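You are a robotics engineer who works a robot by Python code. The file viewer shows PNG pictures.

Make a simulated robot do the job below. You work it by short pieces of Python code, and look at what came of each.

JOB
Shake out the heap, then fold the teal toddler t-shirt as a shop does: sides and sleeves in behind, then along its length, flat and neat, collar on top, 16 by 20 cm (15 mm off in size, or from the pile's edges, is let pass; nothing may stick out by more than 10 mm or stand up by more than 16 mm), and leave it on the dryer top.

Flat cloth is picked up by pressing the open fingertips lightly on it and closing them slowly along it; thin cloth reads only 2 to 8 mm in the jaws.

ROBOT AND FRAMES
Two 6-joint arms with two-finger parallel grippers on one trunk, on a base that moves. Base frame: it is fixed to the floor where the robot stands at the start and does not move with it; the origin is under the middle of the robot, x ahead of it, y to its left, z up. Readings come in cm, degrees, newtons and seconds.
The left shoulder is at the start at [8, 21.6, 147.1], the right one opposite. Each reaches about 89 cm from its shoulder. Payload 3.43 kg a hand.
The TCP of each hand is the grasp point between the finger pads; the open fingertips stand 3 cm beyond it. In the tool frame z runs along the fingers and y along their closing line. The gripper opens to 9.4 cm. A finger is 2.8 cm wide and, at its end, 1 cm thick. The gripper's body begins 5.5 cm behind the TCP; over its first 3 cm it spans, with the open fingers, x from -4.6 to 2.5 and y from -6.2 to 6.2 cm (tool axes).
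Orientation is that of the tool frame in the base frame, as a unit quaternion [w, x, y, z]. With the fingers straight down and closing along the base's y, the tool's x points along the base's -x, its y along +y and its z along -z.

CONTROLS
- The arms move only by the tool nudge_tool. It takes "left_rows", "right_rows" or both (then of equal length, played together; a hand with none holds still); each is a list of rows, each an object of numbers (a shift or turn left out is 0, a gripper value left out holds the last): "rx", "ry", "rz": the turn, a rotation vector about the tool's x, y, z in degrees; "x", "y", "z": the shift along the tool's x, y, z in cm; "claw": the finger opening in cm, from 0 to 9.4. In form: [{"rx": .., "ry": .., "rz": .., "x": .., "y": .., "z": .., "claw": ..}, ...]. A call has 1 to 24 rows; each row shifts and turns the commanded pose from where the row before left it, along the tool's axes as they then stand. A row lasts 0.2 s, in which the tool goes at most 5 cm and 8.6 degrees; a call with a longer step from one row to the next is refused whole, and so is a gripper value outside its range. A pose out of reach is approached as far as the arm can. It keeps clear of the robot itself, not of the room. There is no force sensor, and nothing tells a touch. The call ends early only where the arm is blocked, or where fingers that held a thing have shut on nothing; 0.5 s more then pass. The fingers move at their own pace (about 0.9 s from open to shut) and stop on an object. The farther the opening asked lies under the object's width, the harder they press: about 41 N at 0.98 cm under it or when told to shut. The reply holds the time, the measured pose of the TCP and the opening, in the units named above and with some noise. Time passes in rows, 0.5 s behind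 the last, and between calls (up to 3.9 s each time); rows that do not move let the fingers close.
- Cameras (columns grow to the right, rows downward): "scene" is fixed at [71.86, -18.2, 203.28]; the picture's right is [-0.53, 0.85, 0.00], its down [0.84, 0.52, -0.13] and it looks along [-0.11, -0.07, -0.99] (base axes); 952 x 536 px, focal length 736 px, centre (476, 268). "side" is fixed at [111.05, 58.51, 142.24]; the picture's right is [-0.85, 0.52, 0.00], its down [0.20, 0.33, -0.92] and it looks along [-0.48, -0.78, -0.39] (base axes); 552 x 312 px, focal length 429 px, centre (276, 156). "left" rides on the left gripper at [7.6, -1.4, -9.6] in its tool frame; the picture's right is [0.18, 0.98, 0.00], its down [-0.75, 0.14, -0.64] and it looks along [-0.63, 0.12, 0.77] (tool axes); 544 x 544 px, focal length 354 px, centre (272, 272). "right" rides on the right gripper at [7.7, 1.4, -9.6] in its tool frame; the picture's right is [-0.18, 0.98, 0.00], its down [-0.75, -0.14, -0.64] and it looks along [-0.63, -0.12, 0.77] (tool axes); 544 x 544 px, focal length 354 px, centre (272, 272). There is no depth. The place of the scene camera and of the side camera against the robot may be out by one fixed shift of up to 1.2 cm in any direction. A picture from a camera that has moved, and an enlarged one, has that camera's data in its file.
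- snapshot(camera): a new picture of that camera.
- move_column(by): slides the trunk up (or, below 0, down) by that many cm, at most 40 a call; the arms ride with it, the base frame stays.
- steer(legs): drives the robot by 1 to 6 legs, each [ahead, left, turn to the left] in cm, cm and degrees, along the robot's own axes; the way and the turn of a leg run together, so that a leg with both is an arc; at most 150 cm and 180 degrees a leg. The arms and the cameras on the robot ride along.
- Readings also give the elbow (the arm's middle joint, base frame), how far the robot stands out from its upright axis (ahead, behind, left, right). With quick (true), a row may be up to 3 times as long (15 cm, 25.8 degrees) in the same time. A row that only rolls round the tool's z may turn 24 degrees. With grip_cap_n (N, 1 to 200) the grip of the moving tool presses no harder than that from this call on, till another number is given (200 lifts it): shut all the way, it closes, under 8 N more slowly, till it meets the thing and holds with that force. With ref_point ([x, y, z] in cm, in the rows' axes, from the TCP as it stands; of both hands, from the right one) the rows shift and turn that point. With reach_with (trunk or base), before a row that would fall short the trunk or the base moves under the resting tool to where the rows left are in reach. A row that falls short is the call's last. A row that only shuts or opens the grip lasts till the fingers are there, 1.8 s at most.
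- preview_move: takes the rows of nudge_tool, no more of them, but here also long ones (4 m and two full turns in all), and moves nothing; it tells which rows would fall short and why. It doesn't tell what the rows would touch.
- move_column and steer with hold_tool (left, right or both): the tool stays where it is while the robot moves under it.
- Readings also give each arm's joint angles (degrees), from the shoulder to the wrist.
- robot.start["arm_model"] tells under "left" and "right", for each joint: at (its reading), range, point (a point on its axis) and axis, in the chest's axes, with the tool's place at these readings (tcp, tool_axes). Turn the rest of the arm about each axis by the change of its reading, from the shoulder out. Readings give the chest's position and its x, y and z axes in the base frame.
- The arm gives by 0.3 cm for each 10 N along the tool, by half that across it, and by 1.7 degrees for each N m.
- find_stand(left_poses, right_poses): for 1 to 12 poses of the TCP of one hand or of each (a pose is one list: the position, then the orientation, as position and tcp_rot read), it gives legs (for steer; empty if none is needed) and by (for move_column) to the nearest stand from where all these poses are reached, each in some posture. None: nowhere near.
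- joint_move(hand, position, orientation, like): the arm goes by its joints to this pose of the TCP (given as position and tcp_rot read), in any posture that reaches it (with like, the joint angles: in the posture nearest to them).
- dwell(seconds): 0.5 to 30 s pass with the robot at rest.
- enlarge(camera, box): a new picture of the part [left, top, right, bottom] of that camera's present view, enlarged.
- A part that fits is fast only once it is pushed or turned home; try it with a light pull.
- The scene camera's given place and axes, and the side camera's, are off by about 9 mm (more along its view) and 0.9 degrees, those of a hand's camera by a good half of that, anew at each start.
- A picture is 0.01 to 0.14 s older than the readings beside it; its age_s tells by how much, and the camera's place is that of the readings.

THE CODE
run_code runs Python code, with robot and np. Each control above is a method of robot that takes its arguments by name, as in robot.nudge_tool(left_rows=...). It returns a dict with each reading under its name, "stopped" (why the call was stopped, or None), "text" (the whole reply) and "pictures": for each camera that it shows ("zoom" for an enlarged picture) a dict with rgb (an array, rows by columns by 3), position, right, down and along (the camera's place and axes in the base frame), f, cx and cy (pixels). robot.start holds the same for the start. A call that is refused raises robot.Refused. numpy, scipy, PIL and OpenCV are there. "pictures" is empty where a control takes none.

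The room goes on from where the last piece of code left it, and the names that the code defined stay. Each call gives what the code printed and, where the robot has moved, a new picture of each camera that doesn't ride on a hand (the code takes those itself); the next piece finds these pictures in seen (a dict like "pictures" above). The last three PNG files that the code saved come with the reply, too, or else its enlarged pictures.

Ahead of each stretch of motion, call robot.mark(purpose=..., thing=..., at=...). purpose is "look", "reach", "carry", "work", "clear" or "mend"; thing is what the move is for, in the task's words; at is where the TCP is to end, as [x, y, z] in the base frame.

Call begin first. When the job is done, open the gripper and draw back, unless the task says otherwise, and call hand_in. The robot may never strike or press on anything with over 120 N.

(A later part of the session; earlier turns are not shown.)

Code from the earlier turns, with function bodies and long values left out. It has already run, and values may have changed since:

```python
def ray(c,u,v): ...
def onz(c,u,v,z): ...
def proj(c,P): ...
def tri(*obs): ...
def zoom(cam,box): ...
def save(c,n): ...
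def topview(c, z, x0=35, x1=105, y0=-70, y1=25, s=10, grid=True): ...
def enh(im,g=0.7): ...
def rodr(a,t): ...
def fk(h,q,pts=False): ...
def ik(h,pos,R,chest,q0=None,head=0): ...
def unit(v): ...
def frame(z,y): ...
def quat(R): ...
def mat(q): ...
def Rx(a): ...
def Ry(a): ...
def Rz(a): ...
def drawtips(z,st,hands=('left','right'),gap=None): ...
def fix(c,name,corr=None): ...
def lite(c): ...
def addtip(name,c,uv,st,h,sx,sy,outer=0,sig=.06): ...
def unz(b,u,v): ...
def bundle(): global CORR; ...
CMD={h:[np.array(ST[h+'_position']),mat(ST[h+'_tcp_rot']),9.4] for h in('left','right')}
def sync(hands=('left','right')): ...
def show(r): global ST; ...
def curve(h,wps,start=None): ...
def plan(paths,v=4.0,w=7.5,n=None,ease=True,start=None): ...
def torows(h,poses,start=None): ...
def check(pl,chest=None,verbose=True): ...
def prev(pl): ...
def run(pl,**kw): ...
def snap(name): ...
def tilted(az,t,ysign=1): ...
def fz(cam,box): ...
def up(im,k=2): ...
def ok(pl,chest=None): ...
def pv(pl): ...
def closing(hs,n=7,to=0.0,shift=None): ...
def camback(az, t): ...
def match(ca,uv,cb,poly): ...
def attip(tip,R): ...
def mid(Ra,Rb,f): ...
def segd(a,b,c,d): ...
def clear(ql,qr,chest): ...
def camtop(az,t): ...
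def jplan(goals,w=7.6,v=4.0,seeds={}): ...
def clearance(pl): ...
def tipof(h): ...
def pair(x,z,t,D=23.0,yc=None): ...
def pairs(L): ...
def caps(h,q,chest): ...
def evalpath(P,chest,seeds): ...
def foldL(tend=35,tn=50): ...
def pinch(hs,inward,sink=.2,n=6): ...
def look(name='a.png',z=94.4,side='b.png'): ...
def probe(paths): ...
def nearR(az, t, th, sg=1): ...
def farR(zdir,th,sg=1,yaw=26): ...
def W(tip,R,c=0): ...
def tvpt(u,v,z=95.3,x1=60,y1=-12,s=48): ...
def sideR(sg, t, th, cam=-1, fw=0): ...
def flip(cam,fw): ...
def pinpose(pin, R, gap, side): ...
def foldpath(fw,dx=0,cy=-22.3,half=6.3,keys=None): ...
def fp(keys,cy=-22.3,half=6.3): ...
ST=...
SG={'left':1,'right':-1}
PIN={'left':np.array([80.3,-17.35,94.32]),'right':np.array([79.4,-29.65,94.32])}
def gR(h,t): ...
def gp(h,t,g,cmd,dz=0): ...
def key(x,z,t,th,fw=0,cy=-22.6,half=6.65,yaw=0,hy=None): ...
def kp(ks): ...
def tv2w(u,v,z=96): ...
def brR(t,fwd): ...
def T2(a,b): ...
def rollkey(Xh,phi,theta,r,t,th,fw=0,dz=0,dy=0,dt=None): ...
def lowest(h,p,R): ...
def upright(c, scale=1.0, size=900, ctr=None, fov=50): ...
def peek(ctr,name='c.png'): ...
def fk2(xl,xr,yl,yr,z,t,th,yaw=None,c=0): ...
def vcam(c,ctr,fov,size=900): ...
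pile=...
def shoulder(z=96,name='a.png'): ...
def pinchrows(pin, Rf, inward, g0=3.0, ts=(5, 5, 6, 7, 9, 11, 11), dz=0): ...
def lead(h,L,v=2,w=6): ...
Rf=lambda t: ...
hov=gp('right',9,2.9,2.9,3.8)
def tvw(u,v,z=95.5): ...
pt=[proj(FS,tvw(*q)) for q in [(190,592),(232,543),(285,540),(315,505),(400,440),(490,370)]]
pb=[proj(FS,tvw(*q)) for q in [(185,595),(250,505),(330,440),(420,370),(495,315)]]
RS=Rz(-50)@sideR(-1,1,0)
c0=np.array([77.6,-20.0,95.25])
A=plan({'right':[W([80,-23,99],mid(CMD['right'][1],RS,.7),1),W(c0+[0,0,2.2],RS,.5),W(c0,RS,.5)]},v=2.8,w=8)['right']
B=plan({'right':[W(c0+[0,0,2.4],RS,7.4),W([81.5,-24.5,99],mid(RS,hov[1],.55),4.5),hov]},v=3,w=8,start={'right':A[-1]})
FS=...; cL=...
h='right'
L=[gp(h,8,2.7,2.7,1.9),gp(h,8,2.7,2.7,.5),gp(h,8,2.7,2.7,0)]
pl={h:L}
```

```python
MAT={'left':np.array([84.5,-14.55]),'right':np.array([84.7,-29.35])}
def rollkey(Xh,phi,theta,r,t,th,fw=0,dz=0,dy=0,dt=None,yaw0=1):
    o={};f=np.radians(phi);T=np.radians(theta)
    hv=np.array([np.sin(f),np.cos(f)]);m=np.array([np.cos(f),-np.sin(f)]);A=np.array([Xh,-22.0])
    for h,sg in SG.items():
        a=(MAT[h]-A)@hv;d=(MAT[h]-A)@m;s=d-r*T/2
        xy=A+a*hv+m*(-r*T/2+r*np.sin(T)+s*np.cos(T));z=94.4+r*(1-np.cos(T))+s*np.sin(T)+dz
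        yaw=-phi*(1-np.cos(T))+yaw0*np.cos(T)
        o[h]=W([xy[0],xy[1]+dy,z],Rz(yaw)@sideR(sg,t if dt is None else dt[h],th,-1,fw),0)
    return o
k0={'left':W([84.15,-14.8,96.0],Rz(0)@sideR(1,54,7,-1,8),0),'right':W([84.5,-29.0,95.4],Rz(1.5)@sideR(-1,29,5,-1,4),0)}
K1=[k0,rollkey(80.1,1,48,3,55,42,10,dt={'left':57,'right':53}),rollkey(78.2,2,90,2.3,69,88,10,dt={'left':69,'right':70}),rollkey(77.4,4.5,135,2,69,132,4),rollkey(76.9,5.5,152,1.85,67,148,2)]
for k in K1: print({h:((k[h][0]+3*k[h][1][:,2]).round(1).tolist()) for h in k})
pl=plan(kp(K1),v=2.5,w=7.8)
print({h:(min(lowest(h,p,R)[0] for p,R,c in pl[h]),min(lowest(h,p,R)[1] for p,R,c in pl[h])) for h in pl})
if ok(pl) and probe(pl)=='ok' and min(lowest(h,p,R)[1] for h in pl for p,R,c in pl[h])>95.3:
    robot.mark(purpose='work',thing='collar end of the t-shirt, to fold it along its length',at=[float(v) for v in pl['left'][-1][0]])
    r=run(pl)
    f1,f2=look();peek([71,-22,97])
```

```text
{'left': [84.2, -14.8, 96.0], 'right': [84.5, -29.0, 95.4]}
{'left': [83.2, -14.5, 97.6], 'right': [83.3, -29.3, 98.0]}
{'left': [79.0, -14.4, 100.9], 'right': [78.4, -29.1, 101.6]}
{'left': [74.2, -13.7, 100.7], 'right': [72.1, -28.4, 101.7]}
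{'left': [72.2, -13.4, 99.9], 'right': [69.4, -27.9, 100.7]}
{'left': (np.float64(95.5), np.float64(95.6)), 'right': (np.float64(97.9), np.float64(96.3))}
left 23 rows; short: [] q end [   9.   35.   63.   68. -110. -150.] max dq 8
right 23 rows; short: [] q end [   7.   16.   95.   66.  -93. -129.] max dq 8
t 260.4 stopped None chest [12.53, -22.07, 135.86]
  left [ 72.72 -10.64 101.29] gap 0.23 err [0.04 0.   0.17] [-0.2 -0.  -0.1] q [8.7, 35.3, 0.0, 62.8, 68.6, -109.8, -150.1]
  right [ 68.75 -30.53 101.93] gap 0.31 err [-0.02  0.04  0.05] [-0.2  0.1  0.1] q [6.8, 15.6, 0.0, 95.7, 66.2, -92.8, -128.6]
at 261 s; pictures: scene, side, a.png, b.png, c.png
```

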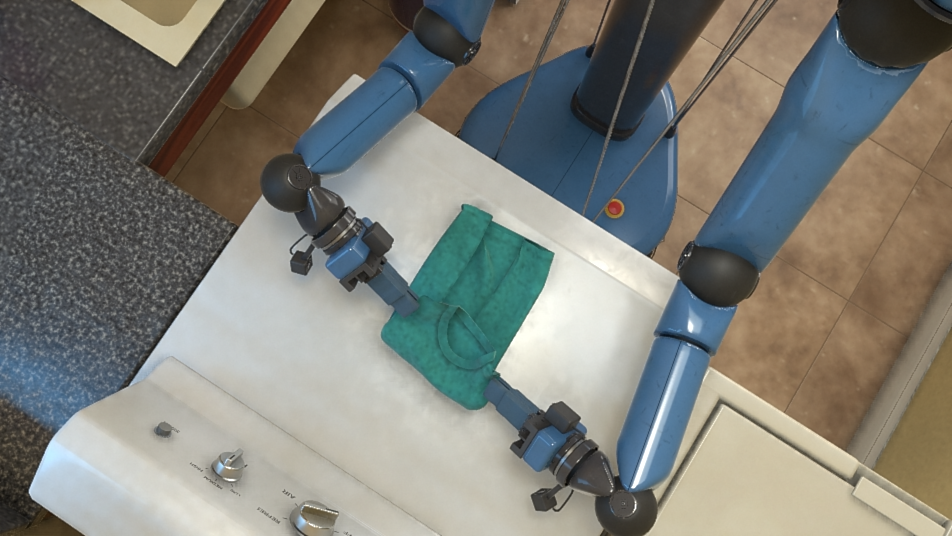

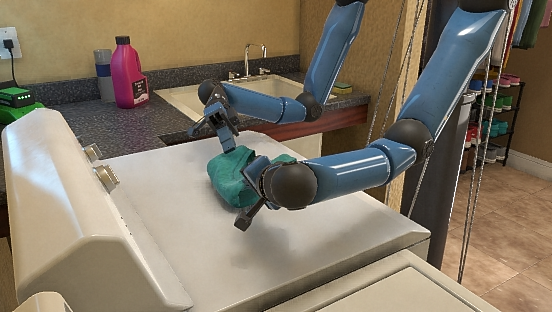

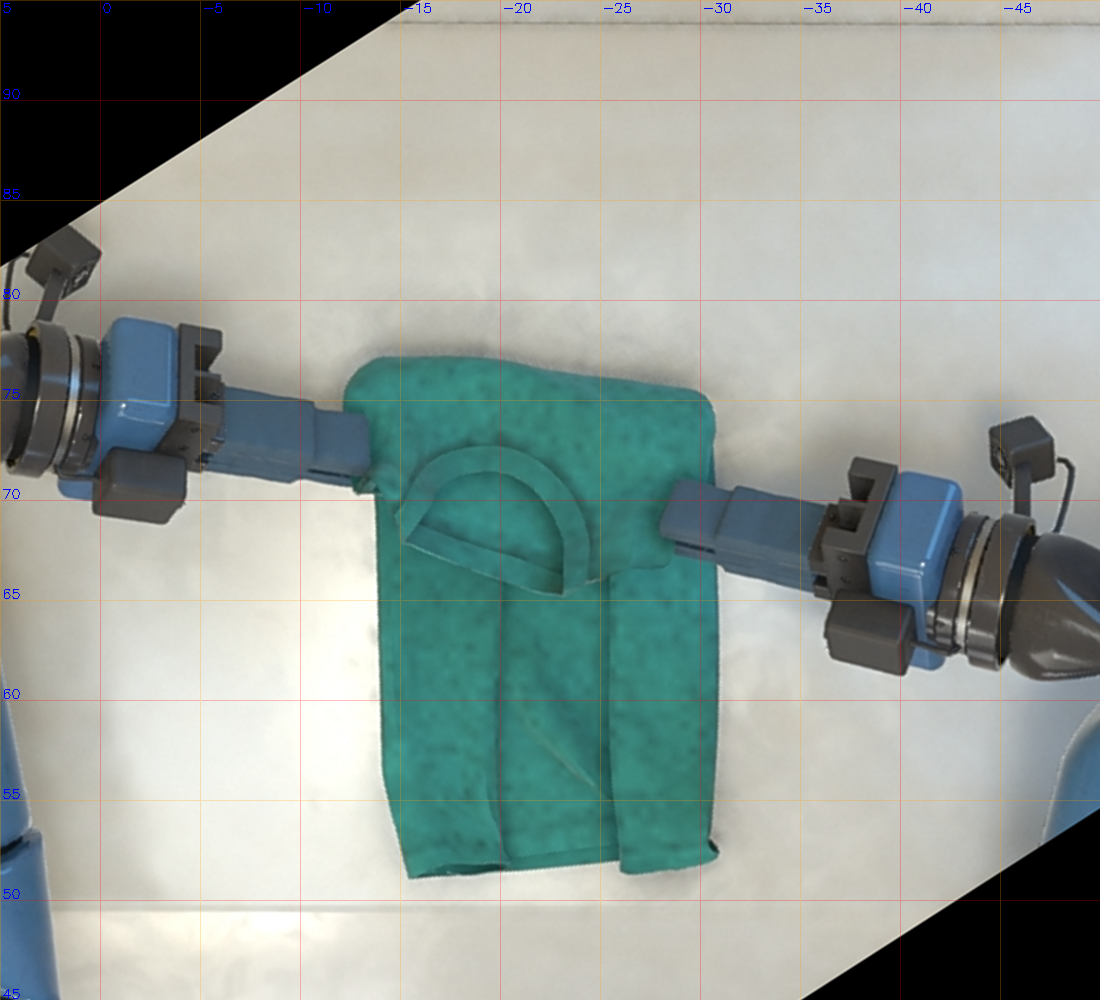

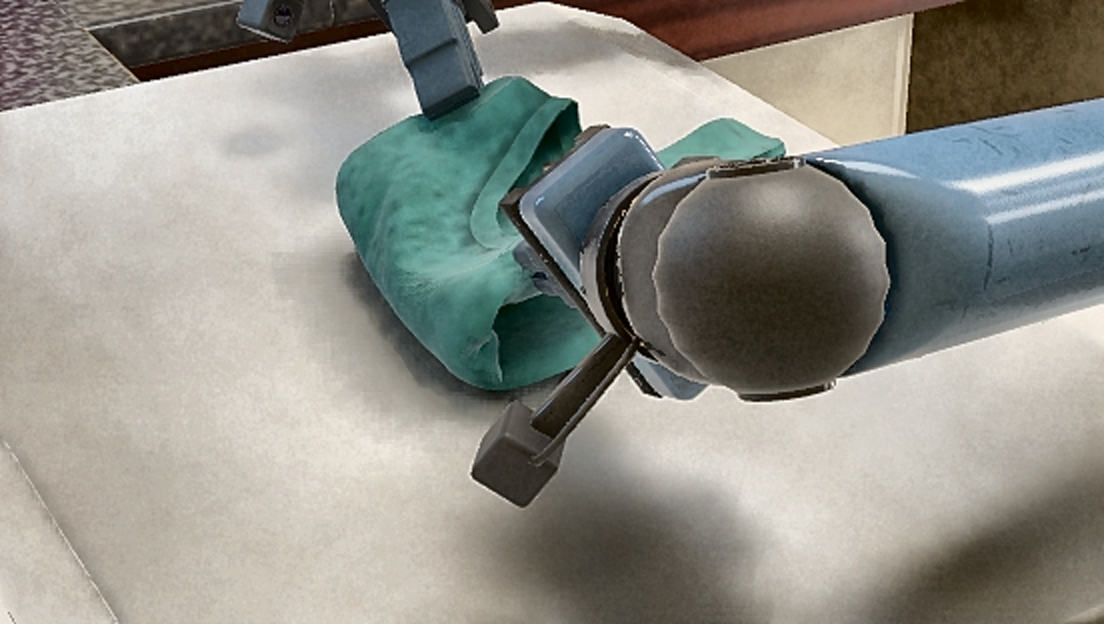

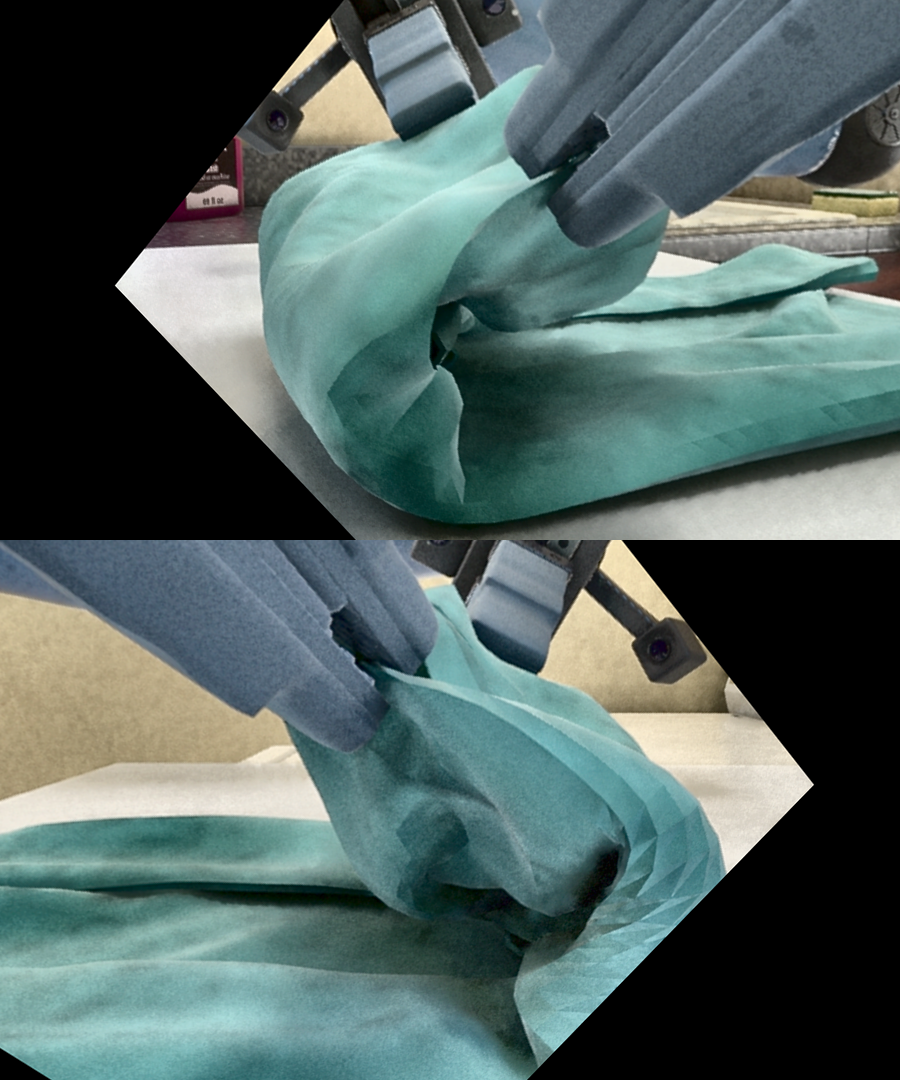

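```python
K2=[rollkey(76.1,6,167,1.65,65,162,1),rollkey(74.3,4,173,1.5,63,166,1,dz=.1),rollkey(72.2,0,171,1.4,62,167,0,dz=.0)]
for k in K2: print({h:((k[h][0]+3*k[h][1][:,2]).round(1).tolist()) for h in k})
pl=plan(kp(K2),v=1.8,w=6)
if ok(pl) and probe(pl)=='ok':
    robot.mark(purpose='work',thing='collar end of the t-shirt, to fold it along its length',at=[float(v) for v in pl['left'][-1][0]])
    r=run(pl)
    FS=pile(95.5,x0=48);FD,s=fz('side',[205,138,335,211]);save(up(enh(FD['rgb'],.7)),'b.png');peek([63,-22,96.5])
```

```text
{'left': [69.9, -13.0, 98.8], 'right': [66.7, -27.5, 99.2]}
{'left': [65.5, -13.2, 98.4], 'right': [63.2, -27.8, 98.5]}
{'left': [60.2, -14.6, 98.8], 'right': [60.0, -29.4, 98.8]}
left 10 rows; short: [] q end [   9.   10.  103.   67. -109. -152.] max dq 6
right 10 rows; short: [] q end [   9.    9.  105.   67. -108. -151.] max dq 5
t 263.7 stopped None chest [12.57, -22.07, 135.86]
  left [ 60.42 -11.9  100.38] gap 0.23 err [0.13 0.   0.19] [-0.4 -0.   0.1] q [9.6, 10.2, 0.0, 102.9, 67.4, -109.3, -151.8]
  right [ 60.04 -32.03 100.27] gap 0.31 err [ 0.04 -0.03  0.05] [ 0.2  0.2 -0.1] q [9.4, 8.6, 0.0, 105.0, 66.6, -107.8, -150.6]
at 264 s; pictures: scene, side, a.png, b.png, c.png
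```

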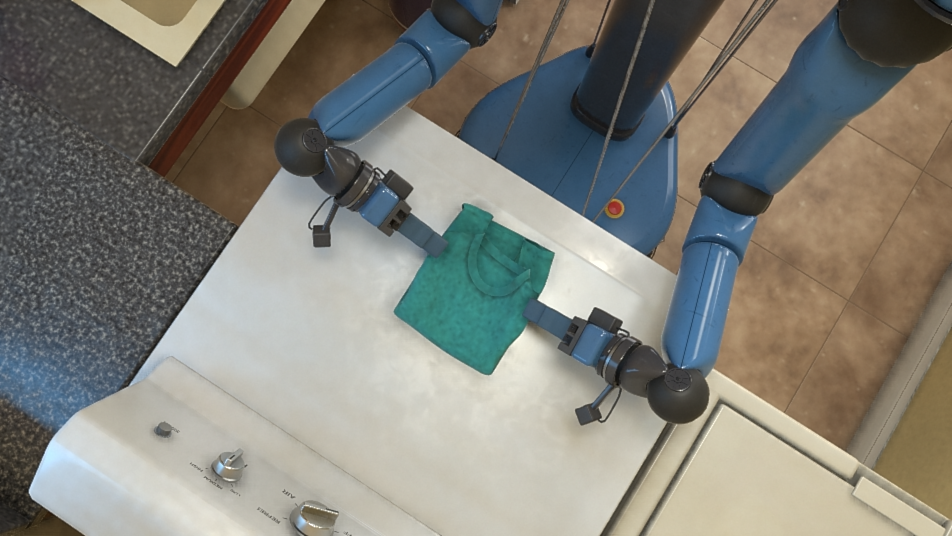

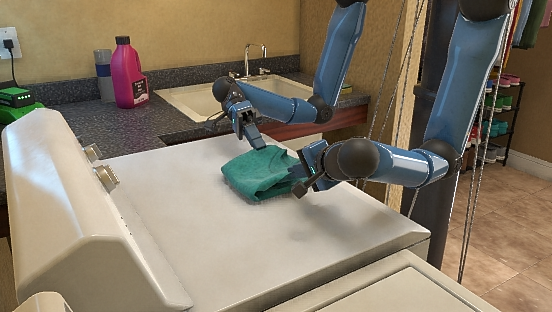

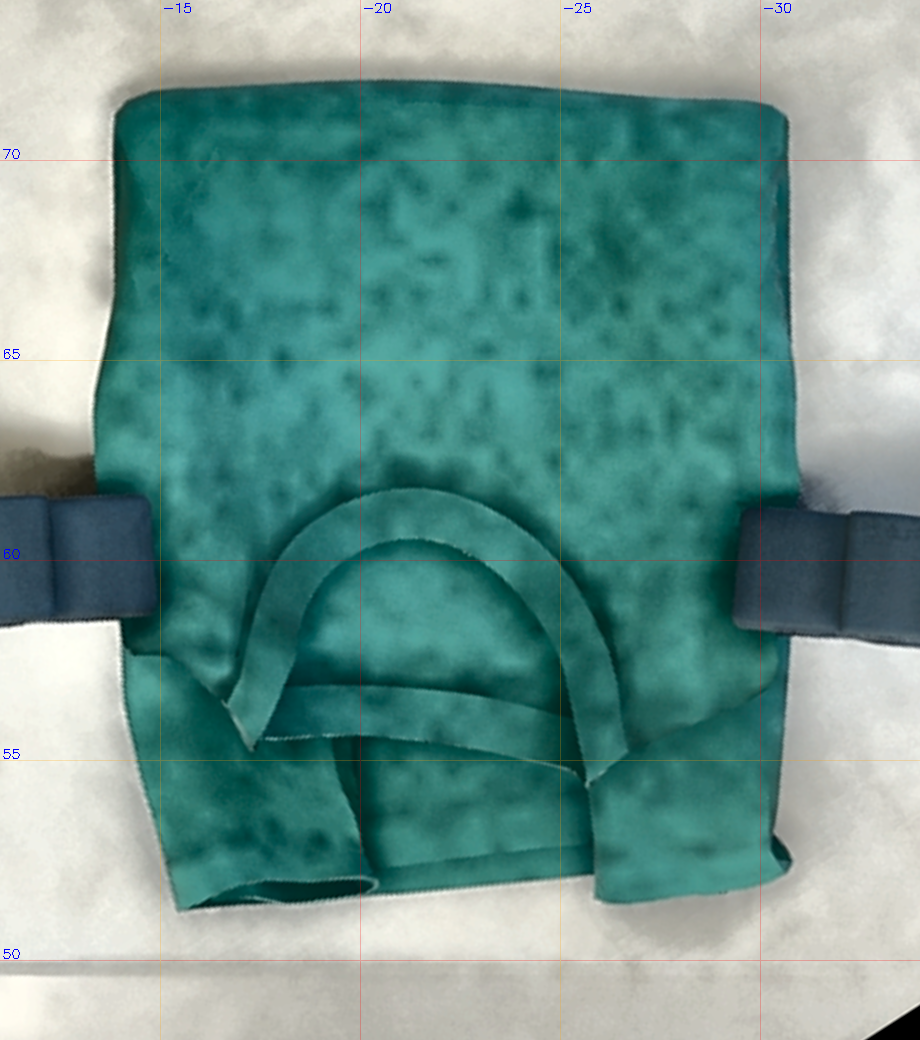

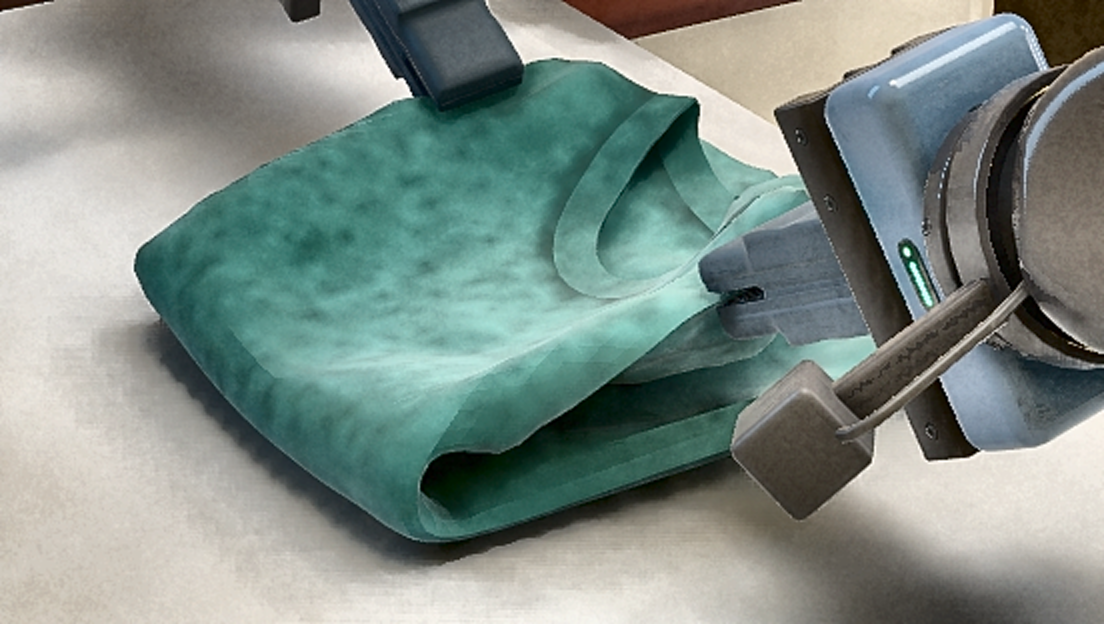

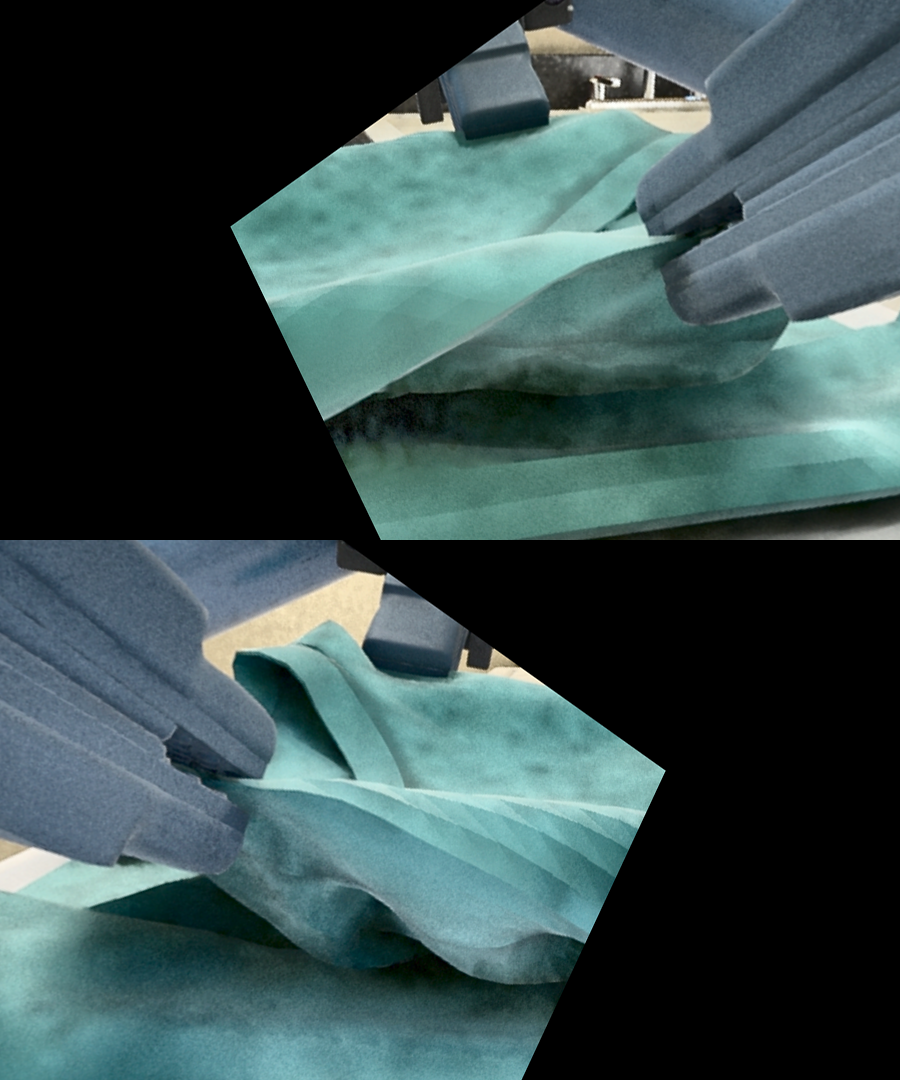

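```python
K3=[fk2(58.8,58.9,-15.1,-29.45,99.1,63,168),fk2(57.6,57.85,-15.35,-29.4,99.15,63,169)]
pl=plan(kp(K3),v=.9,w=4)
if ok(pl) and probe(pl)=='ok':
    robot.mark(purpose='work',thing='collar of the t-shirt, laid on the hem',at=[float(v) for v in pl['left'][-1][0]])
    r=run(pl)
    FS=pile(95.5,x0=48);FD,s=fz('side',[205,138,335,211]);save(up(enh(FD['rgb'],.7)),'b.png');peek([61,-22,96.5])
```

```text
left 5 rows; short: [] q end [   9.    5.  110.   68. -108. -151.] max dq 2
right 5 rows; short: [] q end [  10.    6.  108.   68. -110. -153.] max dq 1
t 265.0 stopped None chest [12.54, -22.07, 135.86]
  left [ 57.63 -12.69 100.67] gap 0.23 err [ 0.08 -0.01  0.16] [-0.3 -0.1 -0. ] q [9.5, 5.0, 0.0, 109.5, 68.2, -107.8, -151.2]
  right [ 57.89 -32.1  100.53] gap 0.31 err [-0.01 -0.03  0.02] [ 0.1  0.3 -0.2] q [10.2, 6.5, 0.0, 107.5, 68.6, -110.0, -152.4]
at 266 s; pictures: scene, side, a.png, b.png, c.png
```

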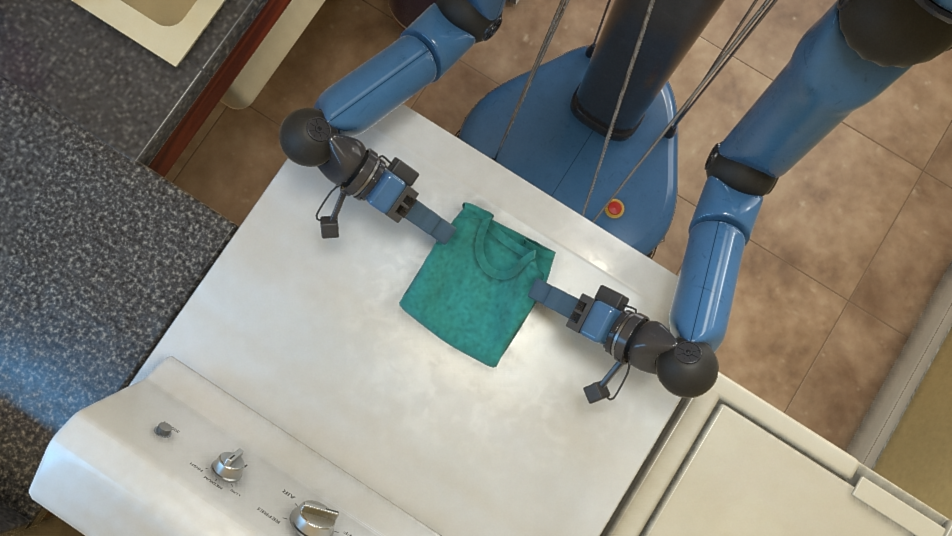

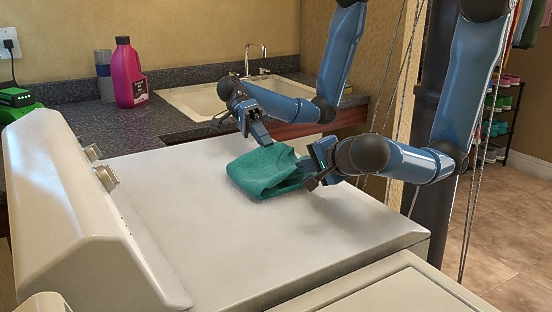

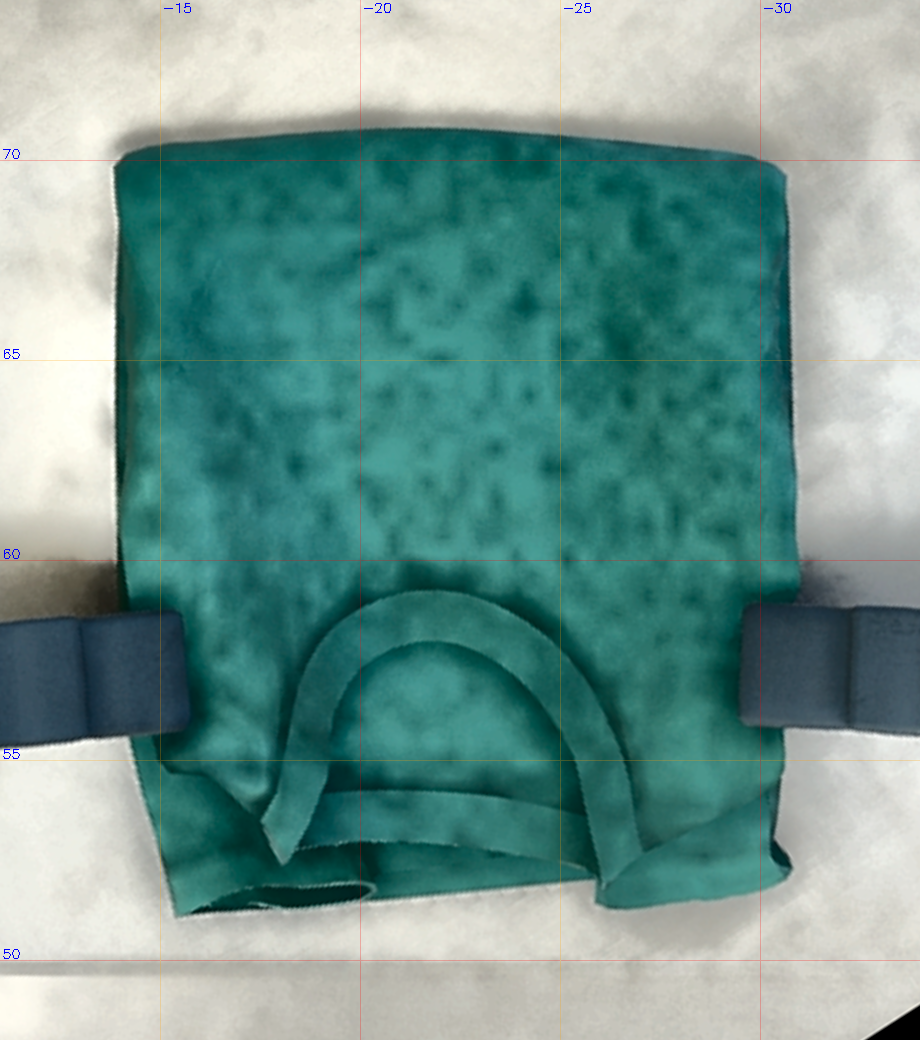

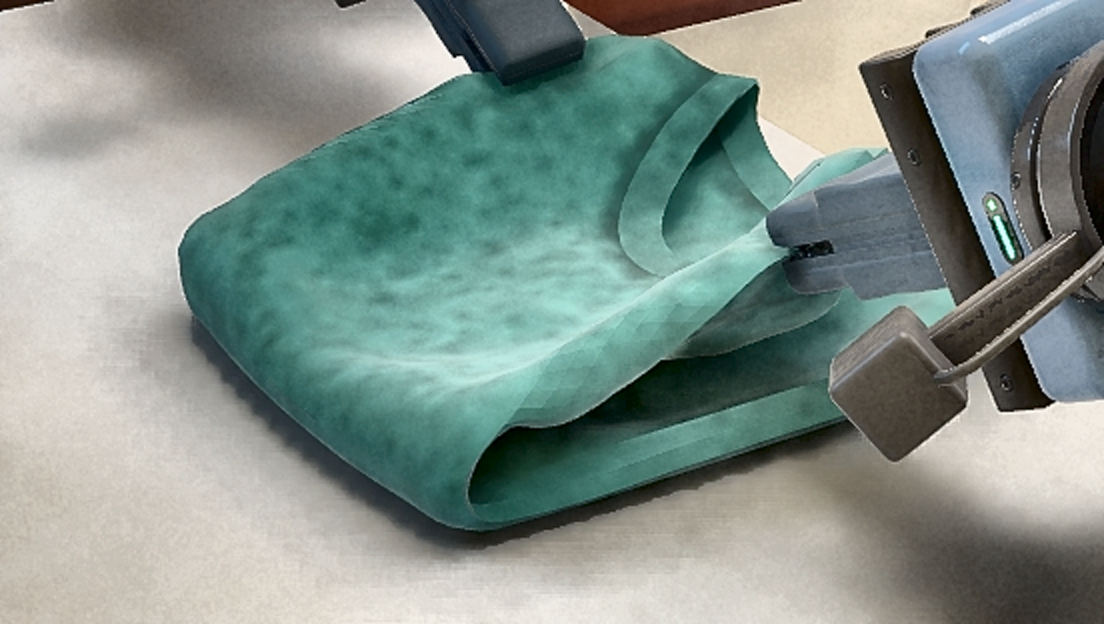

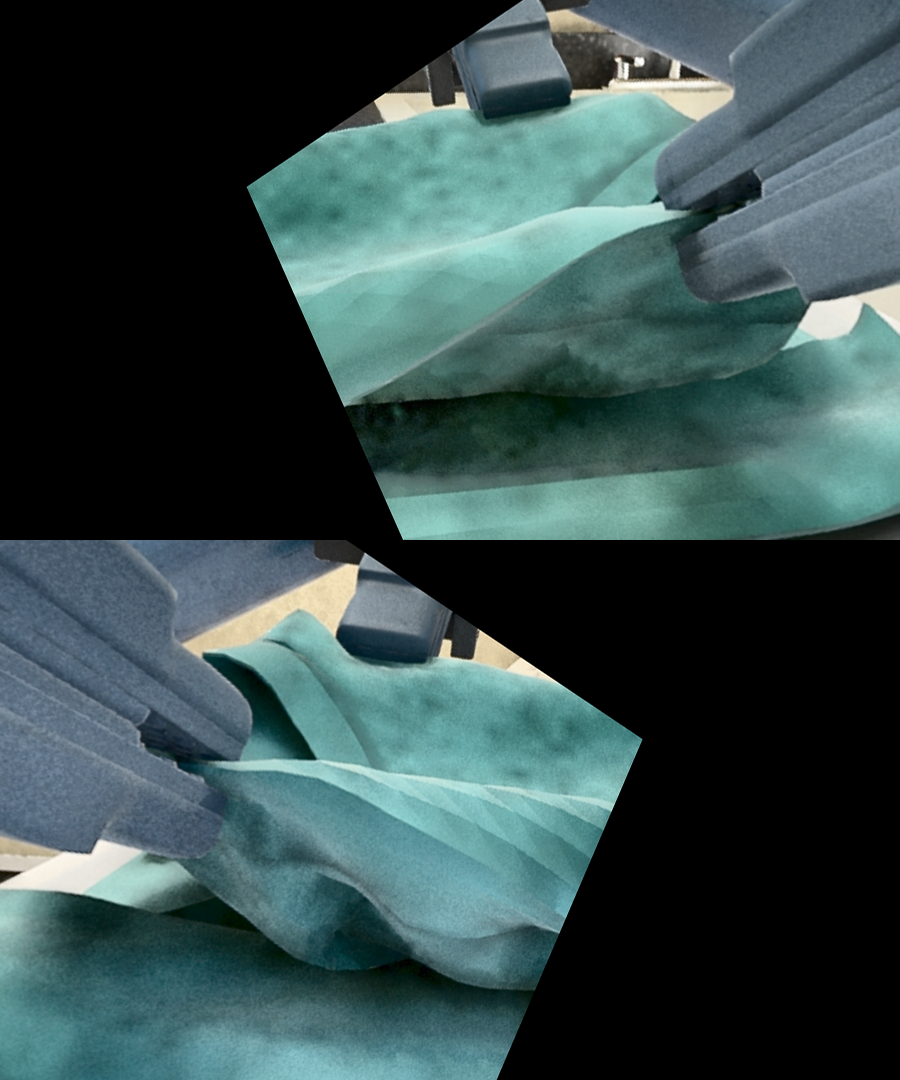

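```python
K4=[fk2(57.1,57.45,-15.3,-29.4,98.0,62,174),fk2(56.85,57.25,-15.25,-29.5,96.55,61,180)]
pl=plan(kp(K4),v=.9,w=4)
print({h:(min(lowest(h,p,R)[0] for p,R,c in pl[h])) for h in pl})
if ok(pl) and probe(pl)=='ok':
    robot.mark(purpose='work',thing='collar of the t-shirt, laid on the hem',at=[float(v) for v in pl['left'][-1][0]])
    r=run(pl)
    FS=pile(95.5,x0=48);FD,s=fz('side',[205,138,335,211]);save(up(enh(FD['rgb'],.7)),'b.png');peek([60,-22,96])
```

```text
{'left': np.float64(95.2), 'right': np.float64(95.2)}
left 4 rows; short: [] q end [   9.    3.  109.   65. -107. -164.] max dq 4
right 4 rows; short: [] q end [  10.    5.  106.   65. -109. -166.] max dq 5
t 267.4 stopped None chest [12.56, -22.08, 135.86]
  left [ 56.91 -12.69  98.19] gap 0.23 err [ 0.13 -0.06  0.19] [-0.2 -0.2  0.1] q [9.2, 2.6, 0.0, 109.0, 65.0, -106.4, -164.2]
  right [ 57.32 -32.14  98.08] gap 0.31 err [-0.   -0.02  0.08] [-0.3  0.  -0.1] q [9.7, 5.0, 0.0, 106.2, 65.2, -109.6, -165.9]
at 269 s; pictures: scene, side, a.png, b.png, c.png
```

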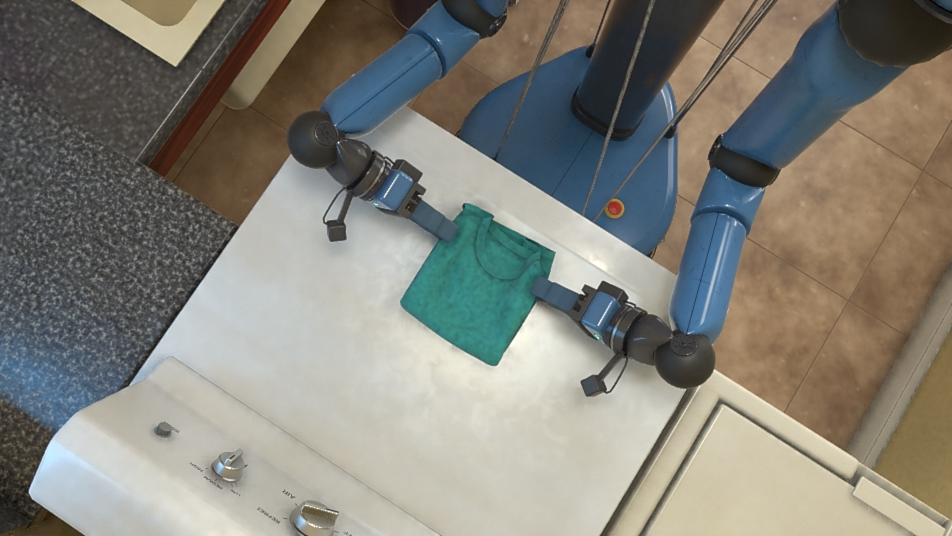

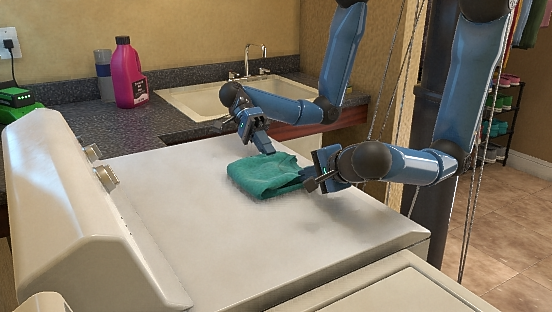

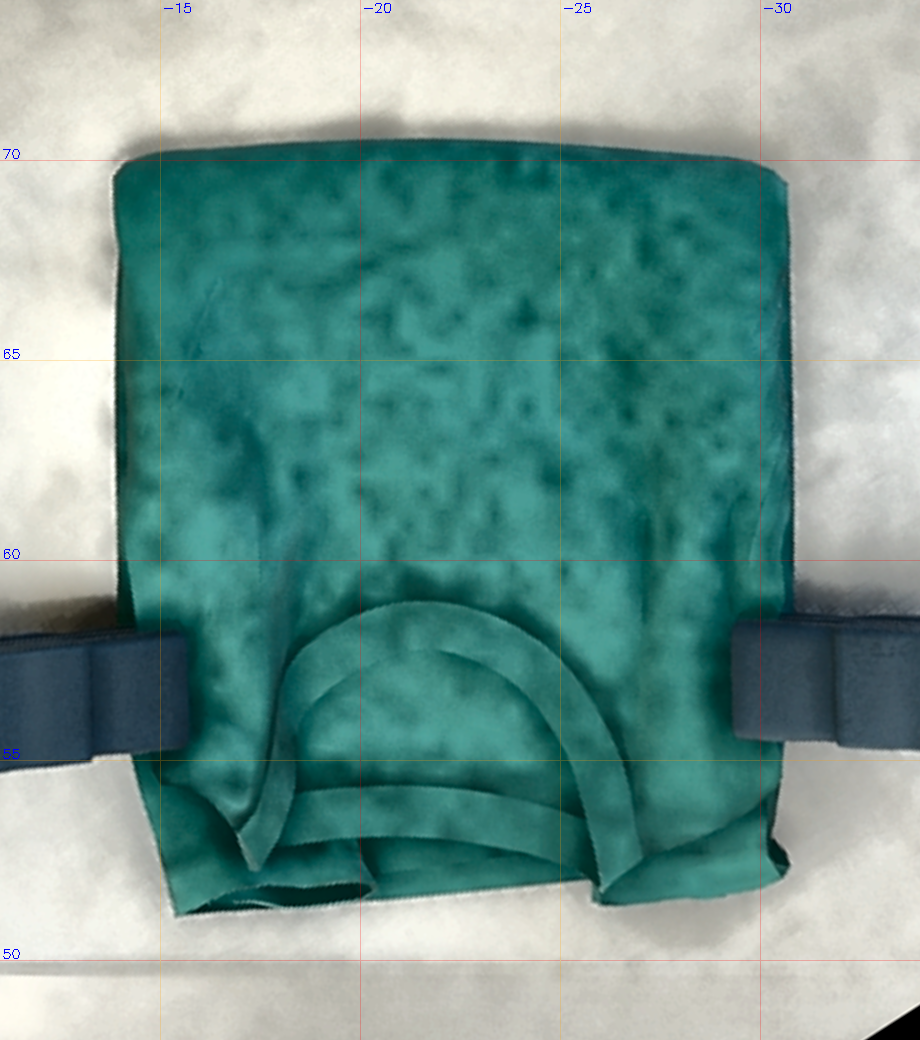

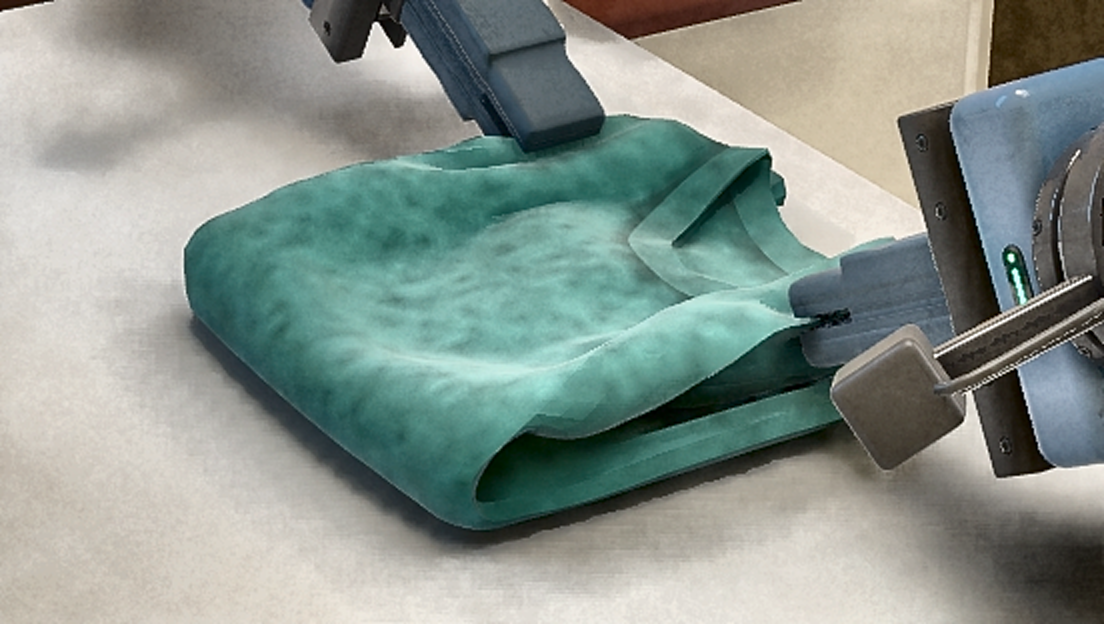

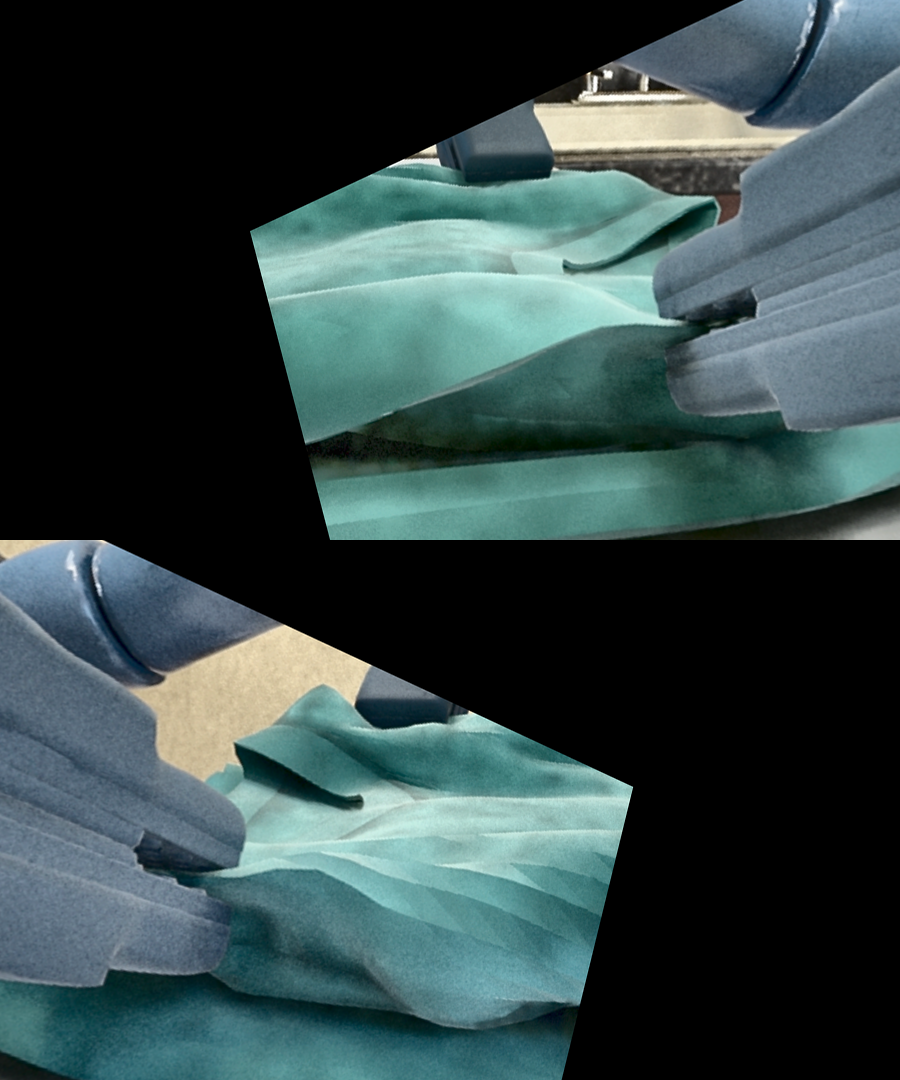

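```python
print({h:(np.round(CMD[h][0],2),CMD[h][2],np.round(tipof(h),2)) for h in CMD})
for h in CMD: print(h, np.round(CMD[h][1],3))
c=pile(96.3)
```

```text
{'left': (array([ 56.78, -12.63,  98.  ]), np.float64(0.0), array([ 56.85, -15.25,  96.55])), 'right': (array([ 57.32, -32.12,  98.  ]), np.float64(0.0), array([ 57.25, -29.5 ,  96.55]))}
left [[ 1.     0.014  0.025]
 [ 0.028 -0.485 -0.874]
 [-0.     0.875 -0.485]]
right [[ 1.     0.014 -0.025]
 [ 0.028 -0.485  0.874]
 [-0.    -0.875 -0.485]]
at 273 s; pictures: a.png
```

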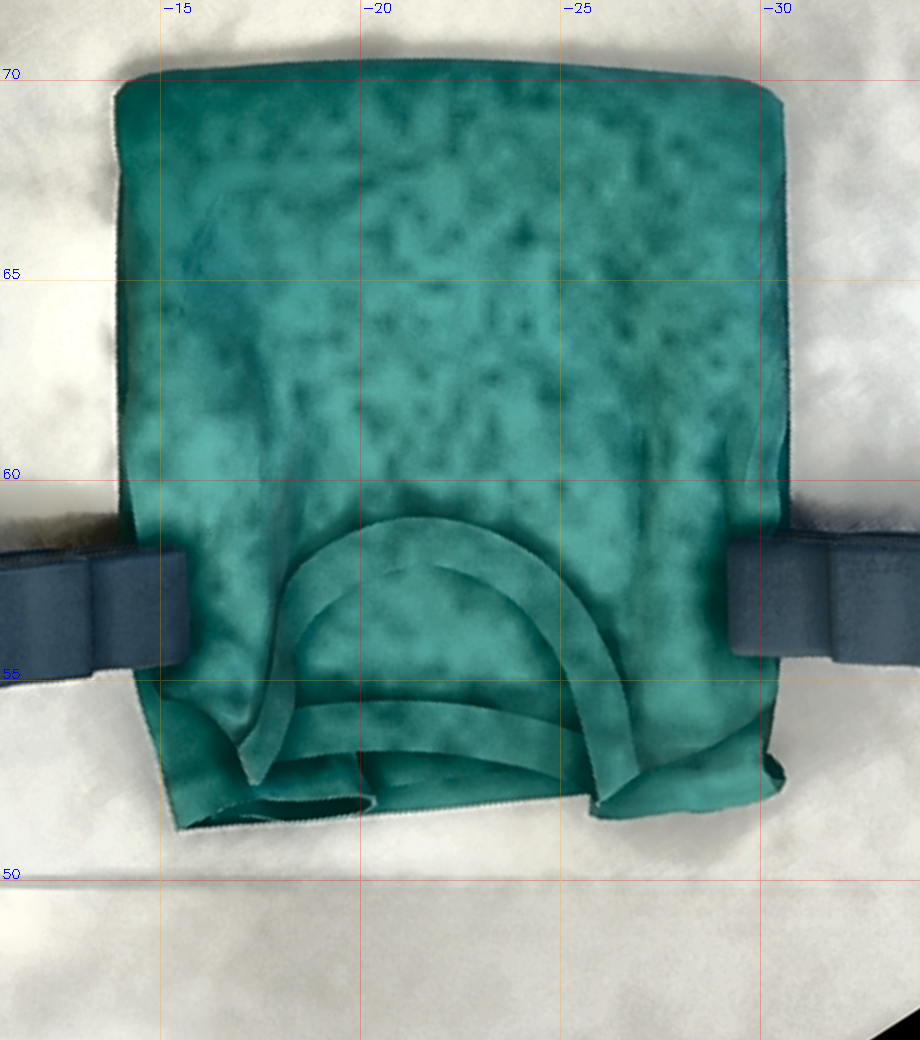

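```python
f2,s2=fz('side',[205,138,335,211]);save(up(enh(f2['rgb'],.7)),'b.png')
peek([57,-22.4,96.5])
print(ST['text'])
```

```text
time: 267.4
left_position: [56.91, -12.69, 98.19]
left_tcp_rot: [0.509, 0.861, 0.012, 0.009]
left_finger_gap: 0.23
left_joint angles: [9.2, 2.6, 0.0, 109.0, 65.0, -106.4, -164.2]
left_elbow: [25.8, 0.3, 99.8]
right_position: [57.32, -32.14, 98.08]
right_tcp_rot: [-0.505, 0.863, 0.011, -0.007]
right_finger_gap: 0.31
right_joint angles: [9.7, 5.0, 0.0, 106.2, 65.2, -109.6, -165.9]
right_elbow: [27.3, -44.8, 100.1]
left joints allow a turn about the tool's z of: [0.0, -330.0]
right joints allow a turn about the tool's z of: [330.0, 0.0]
trunk travel left (down, up): [-68.8, 15.2]
robot x, y, heading: [12.35, -21.96, -0.2]
stands out: [56.0, 41.0, 37.0, 37.0]
chest position: [12.56, -22.08, 135.86]
chest axes: [[1.0, 0.0, -0.0003], [0.0, 1.0, 0.0001], [0.0003, -0.0001, 1.0]]
at 278 s; pictures: b.png, c.png
```

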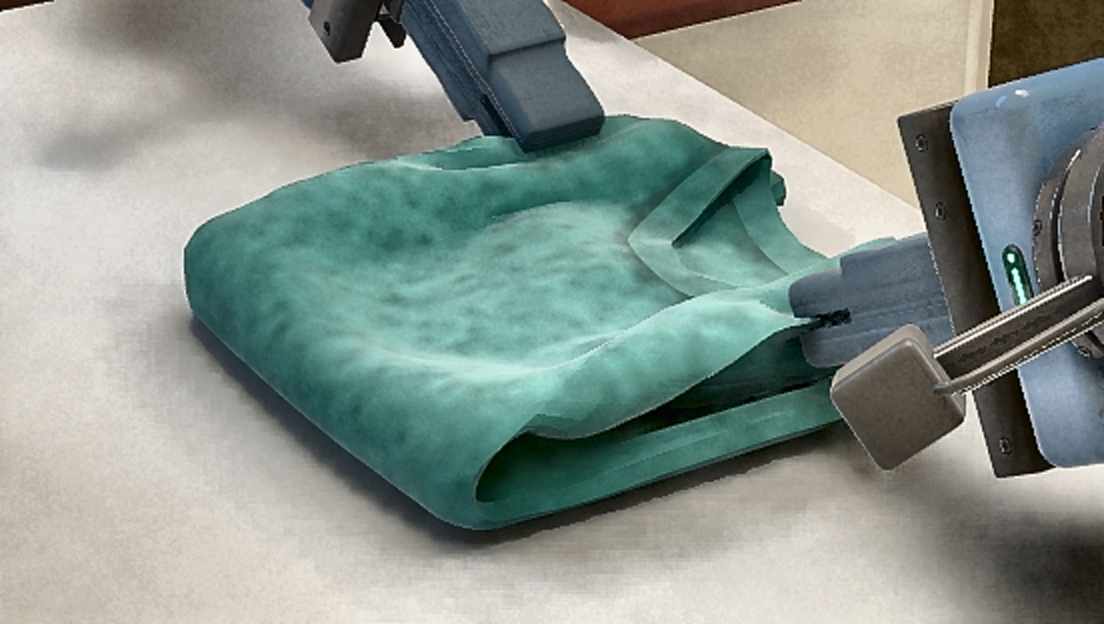

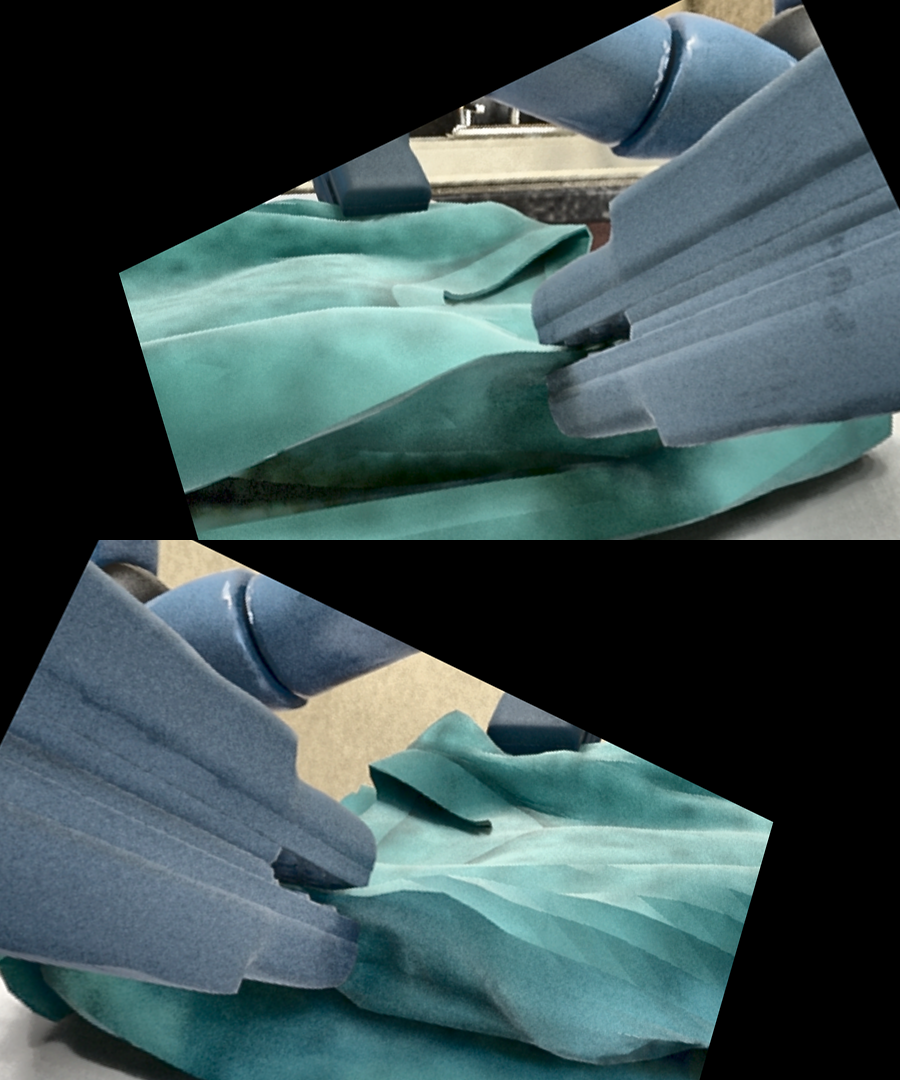

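```python
k1=fk2(56.85,57.25,-14.95,-29.7,96.55,61,180)
paths={}
for h,sg in SG.items():
    R=k1[h][1];tip=k1[h][0]+3*R[:,2]
    upv=R[:,1]*np.sign(R[2,1])
    t2=tip+upv*0.5+np.array([0,sg*0.25,0.0])
    t3=t2+np.array([0,sg*1.2,0.0])
    t4=t2+np.array([0,sg*2.8,0.15])
    t5=t2+np.array([0,sg*4.2,0.8])
    paths[h]=[W(tip,R,0),W(t2,R,1.3),W(t2,R,1.3),W(t2,R,1.3),W(t3,R,1.3),W(t4,R,1.3),W(t5,R,1.3)]
print(ok(paths),probe(paths),clearance(paths))
robot.mark(purpose='clear',thing='teal toddler t-shirt',at=[float(v) for v in paths['left'][-1][0]])
r=run(paths)
c=pile(96.3)
f2,s2=fz('side',[205,138,335,211]);save(up(enh(f2['rgb'],.7)),'b.png')
peek([57,-22.4,96.5])
```

```text
left 7 rows; short: [] q end [  16.    5.  109.   67. -113. -165.] max dq 2
right 7 rows; short: [(6, 0.2)] q end [  16.    7.  106.   67. -115. -167.] max dq 2
False ok [12.5, 12.5, 12.5, 12.5, 14.9, 18.1, 20.8]
t 282.0 stopped None chest [12.55, -22.07, 135.86]
  left [56.84 -8.15 99.4 ] gap 1.33 err [ 0.05 -0.03  0.16] [-0.3 -0.1  0.3] q [16.1, 4.6, 0.0, 108.9, 67.3, -112.9, -165.1]
  right [ 57.42 -36.39  99.25] gap 1.33 err [0.11 0.14 0.01] [ 0.  -0.4 -0.2] q [16.0, 6.9, 0.0, 105.9, 67.4, -115.2, -167.2]
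at 282 s; pictures: scene, side, a.png, b.png, c.png
```

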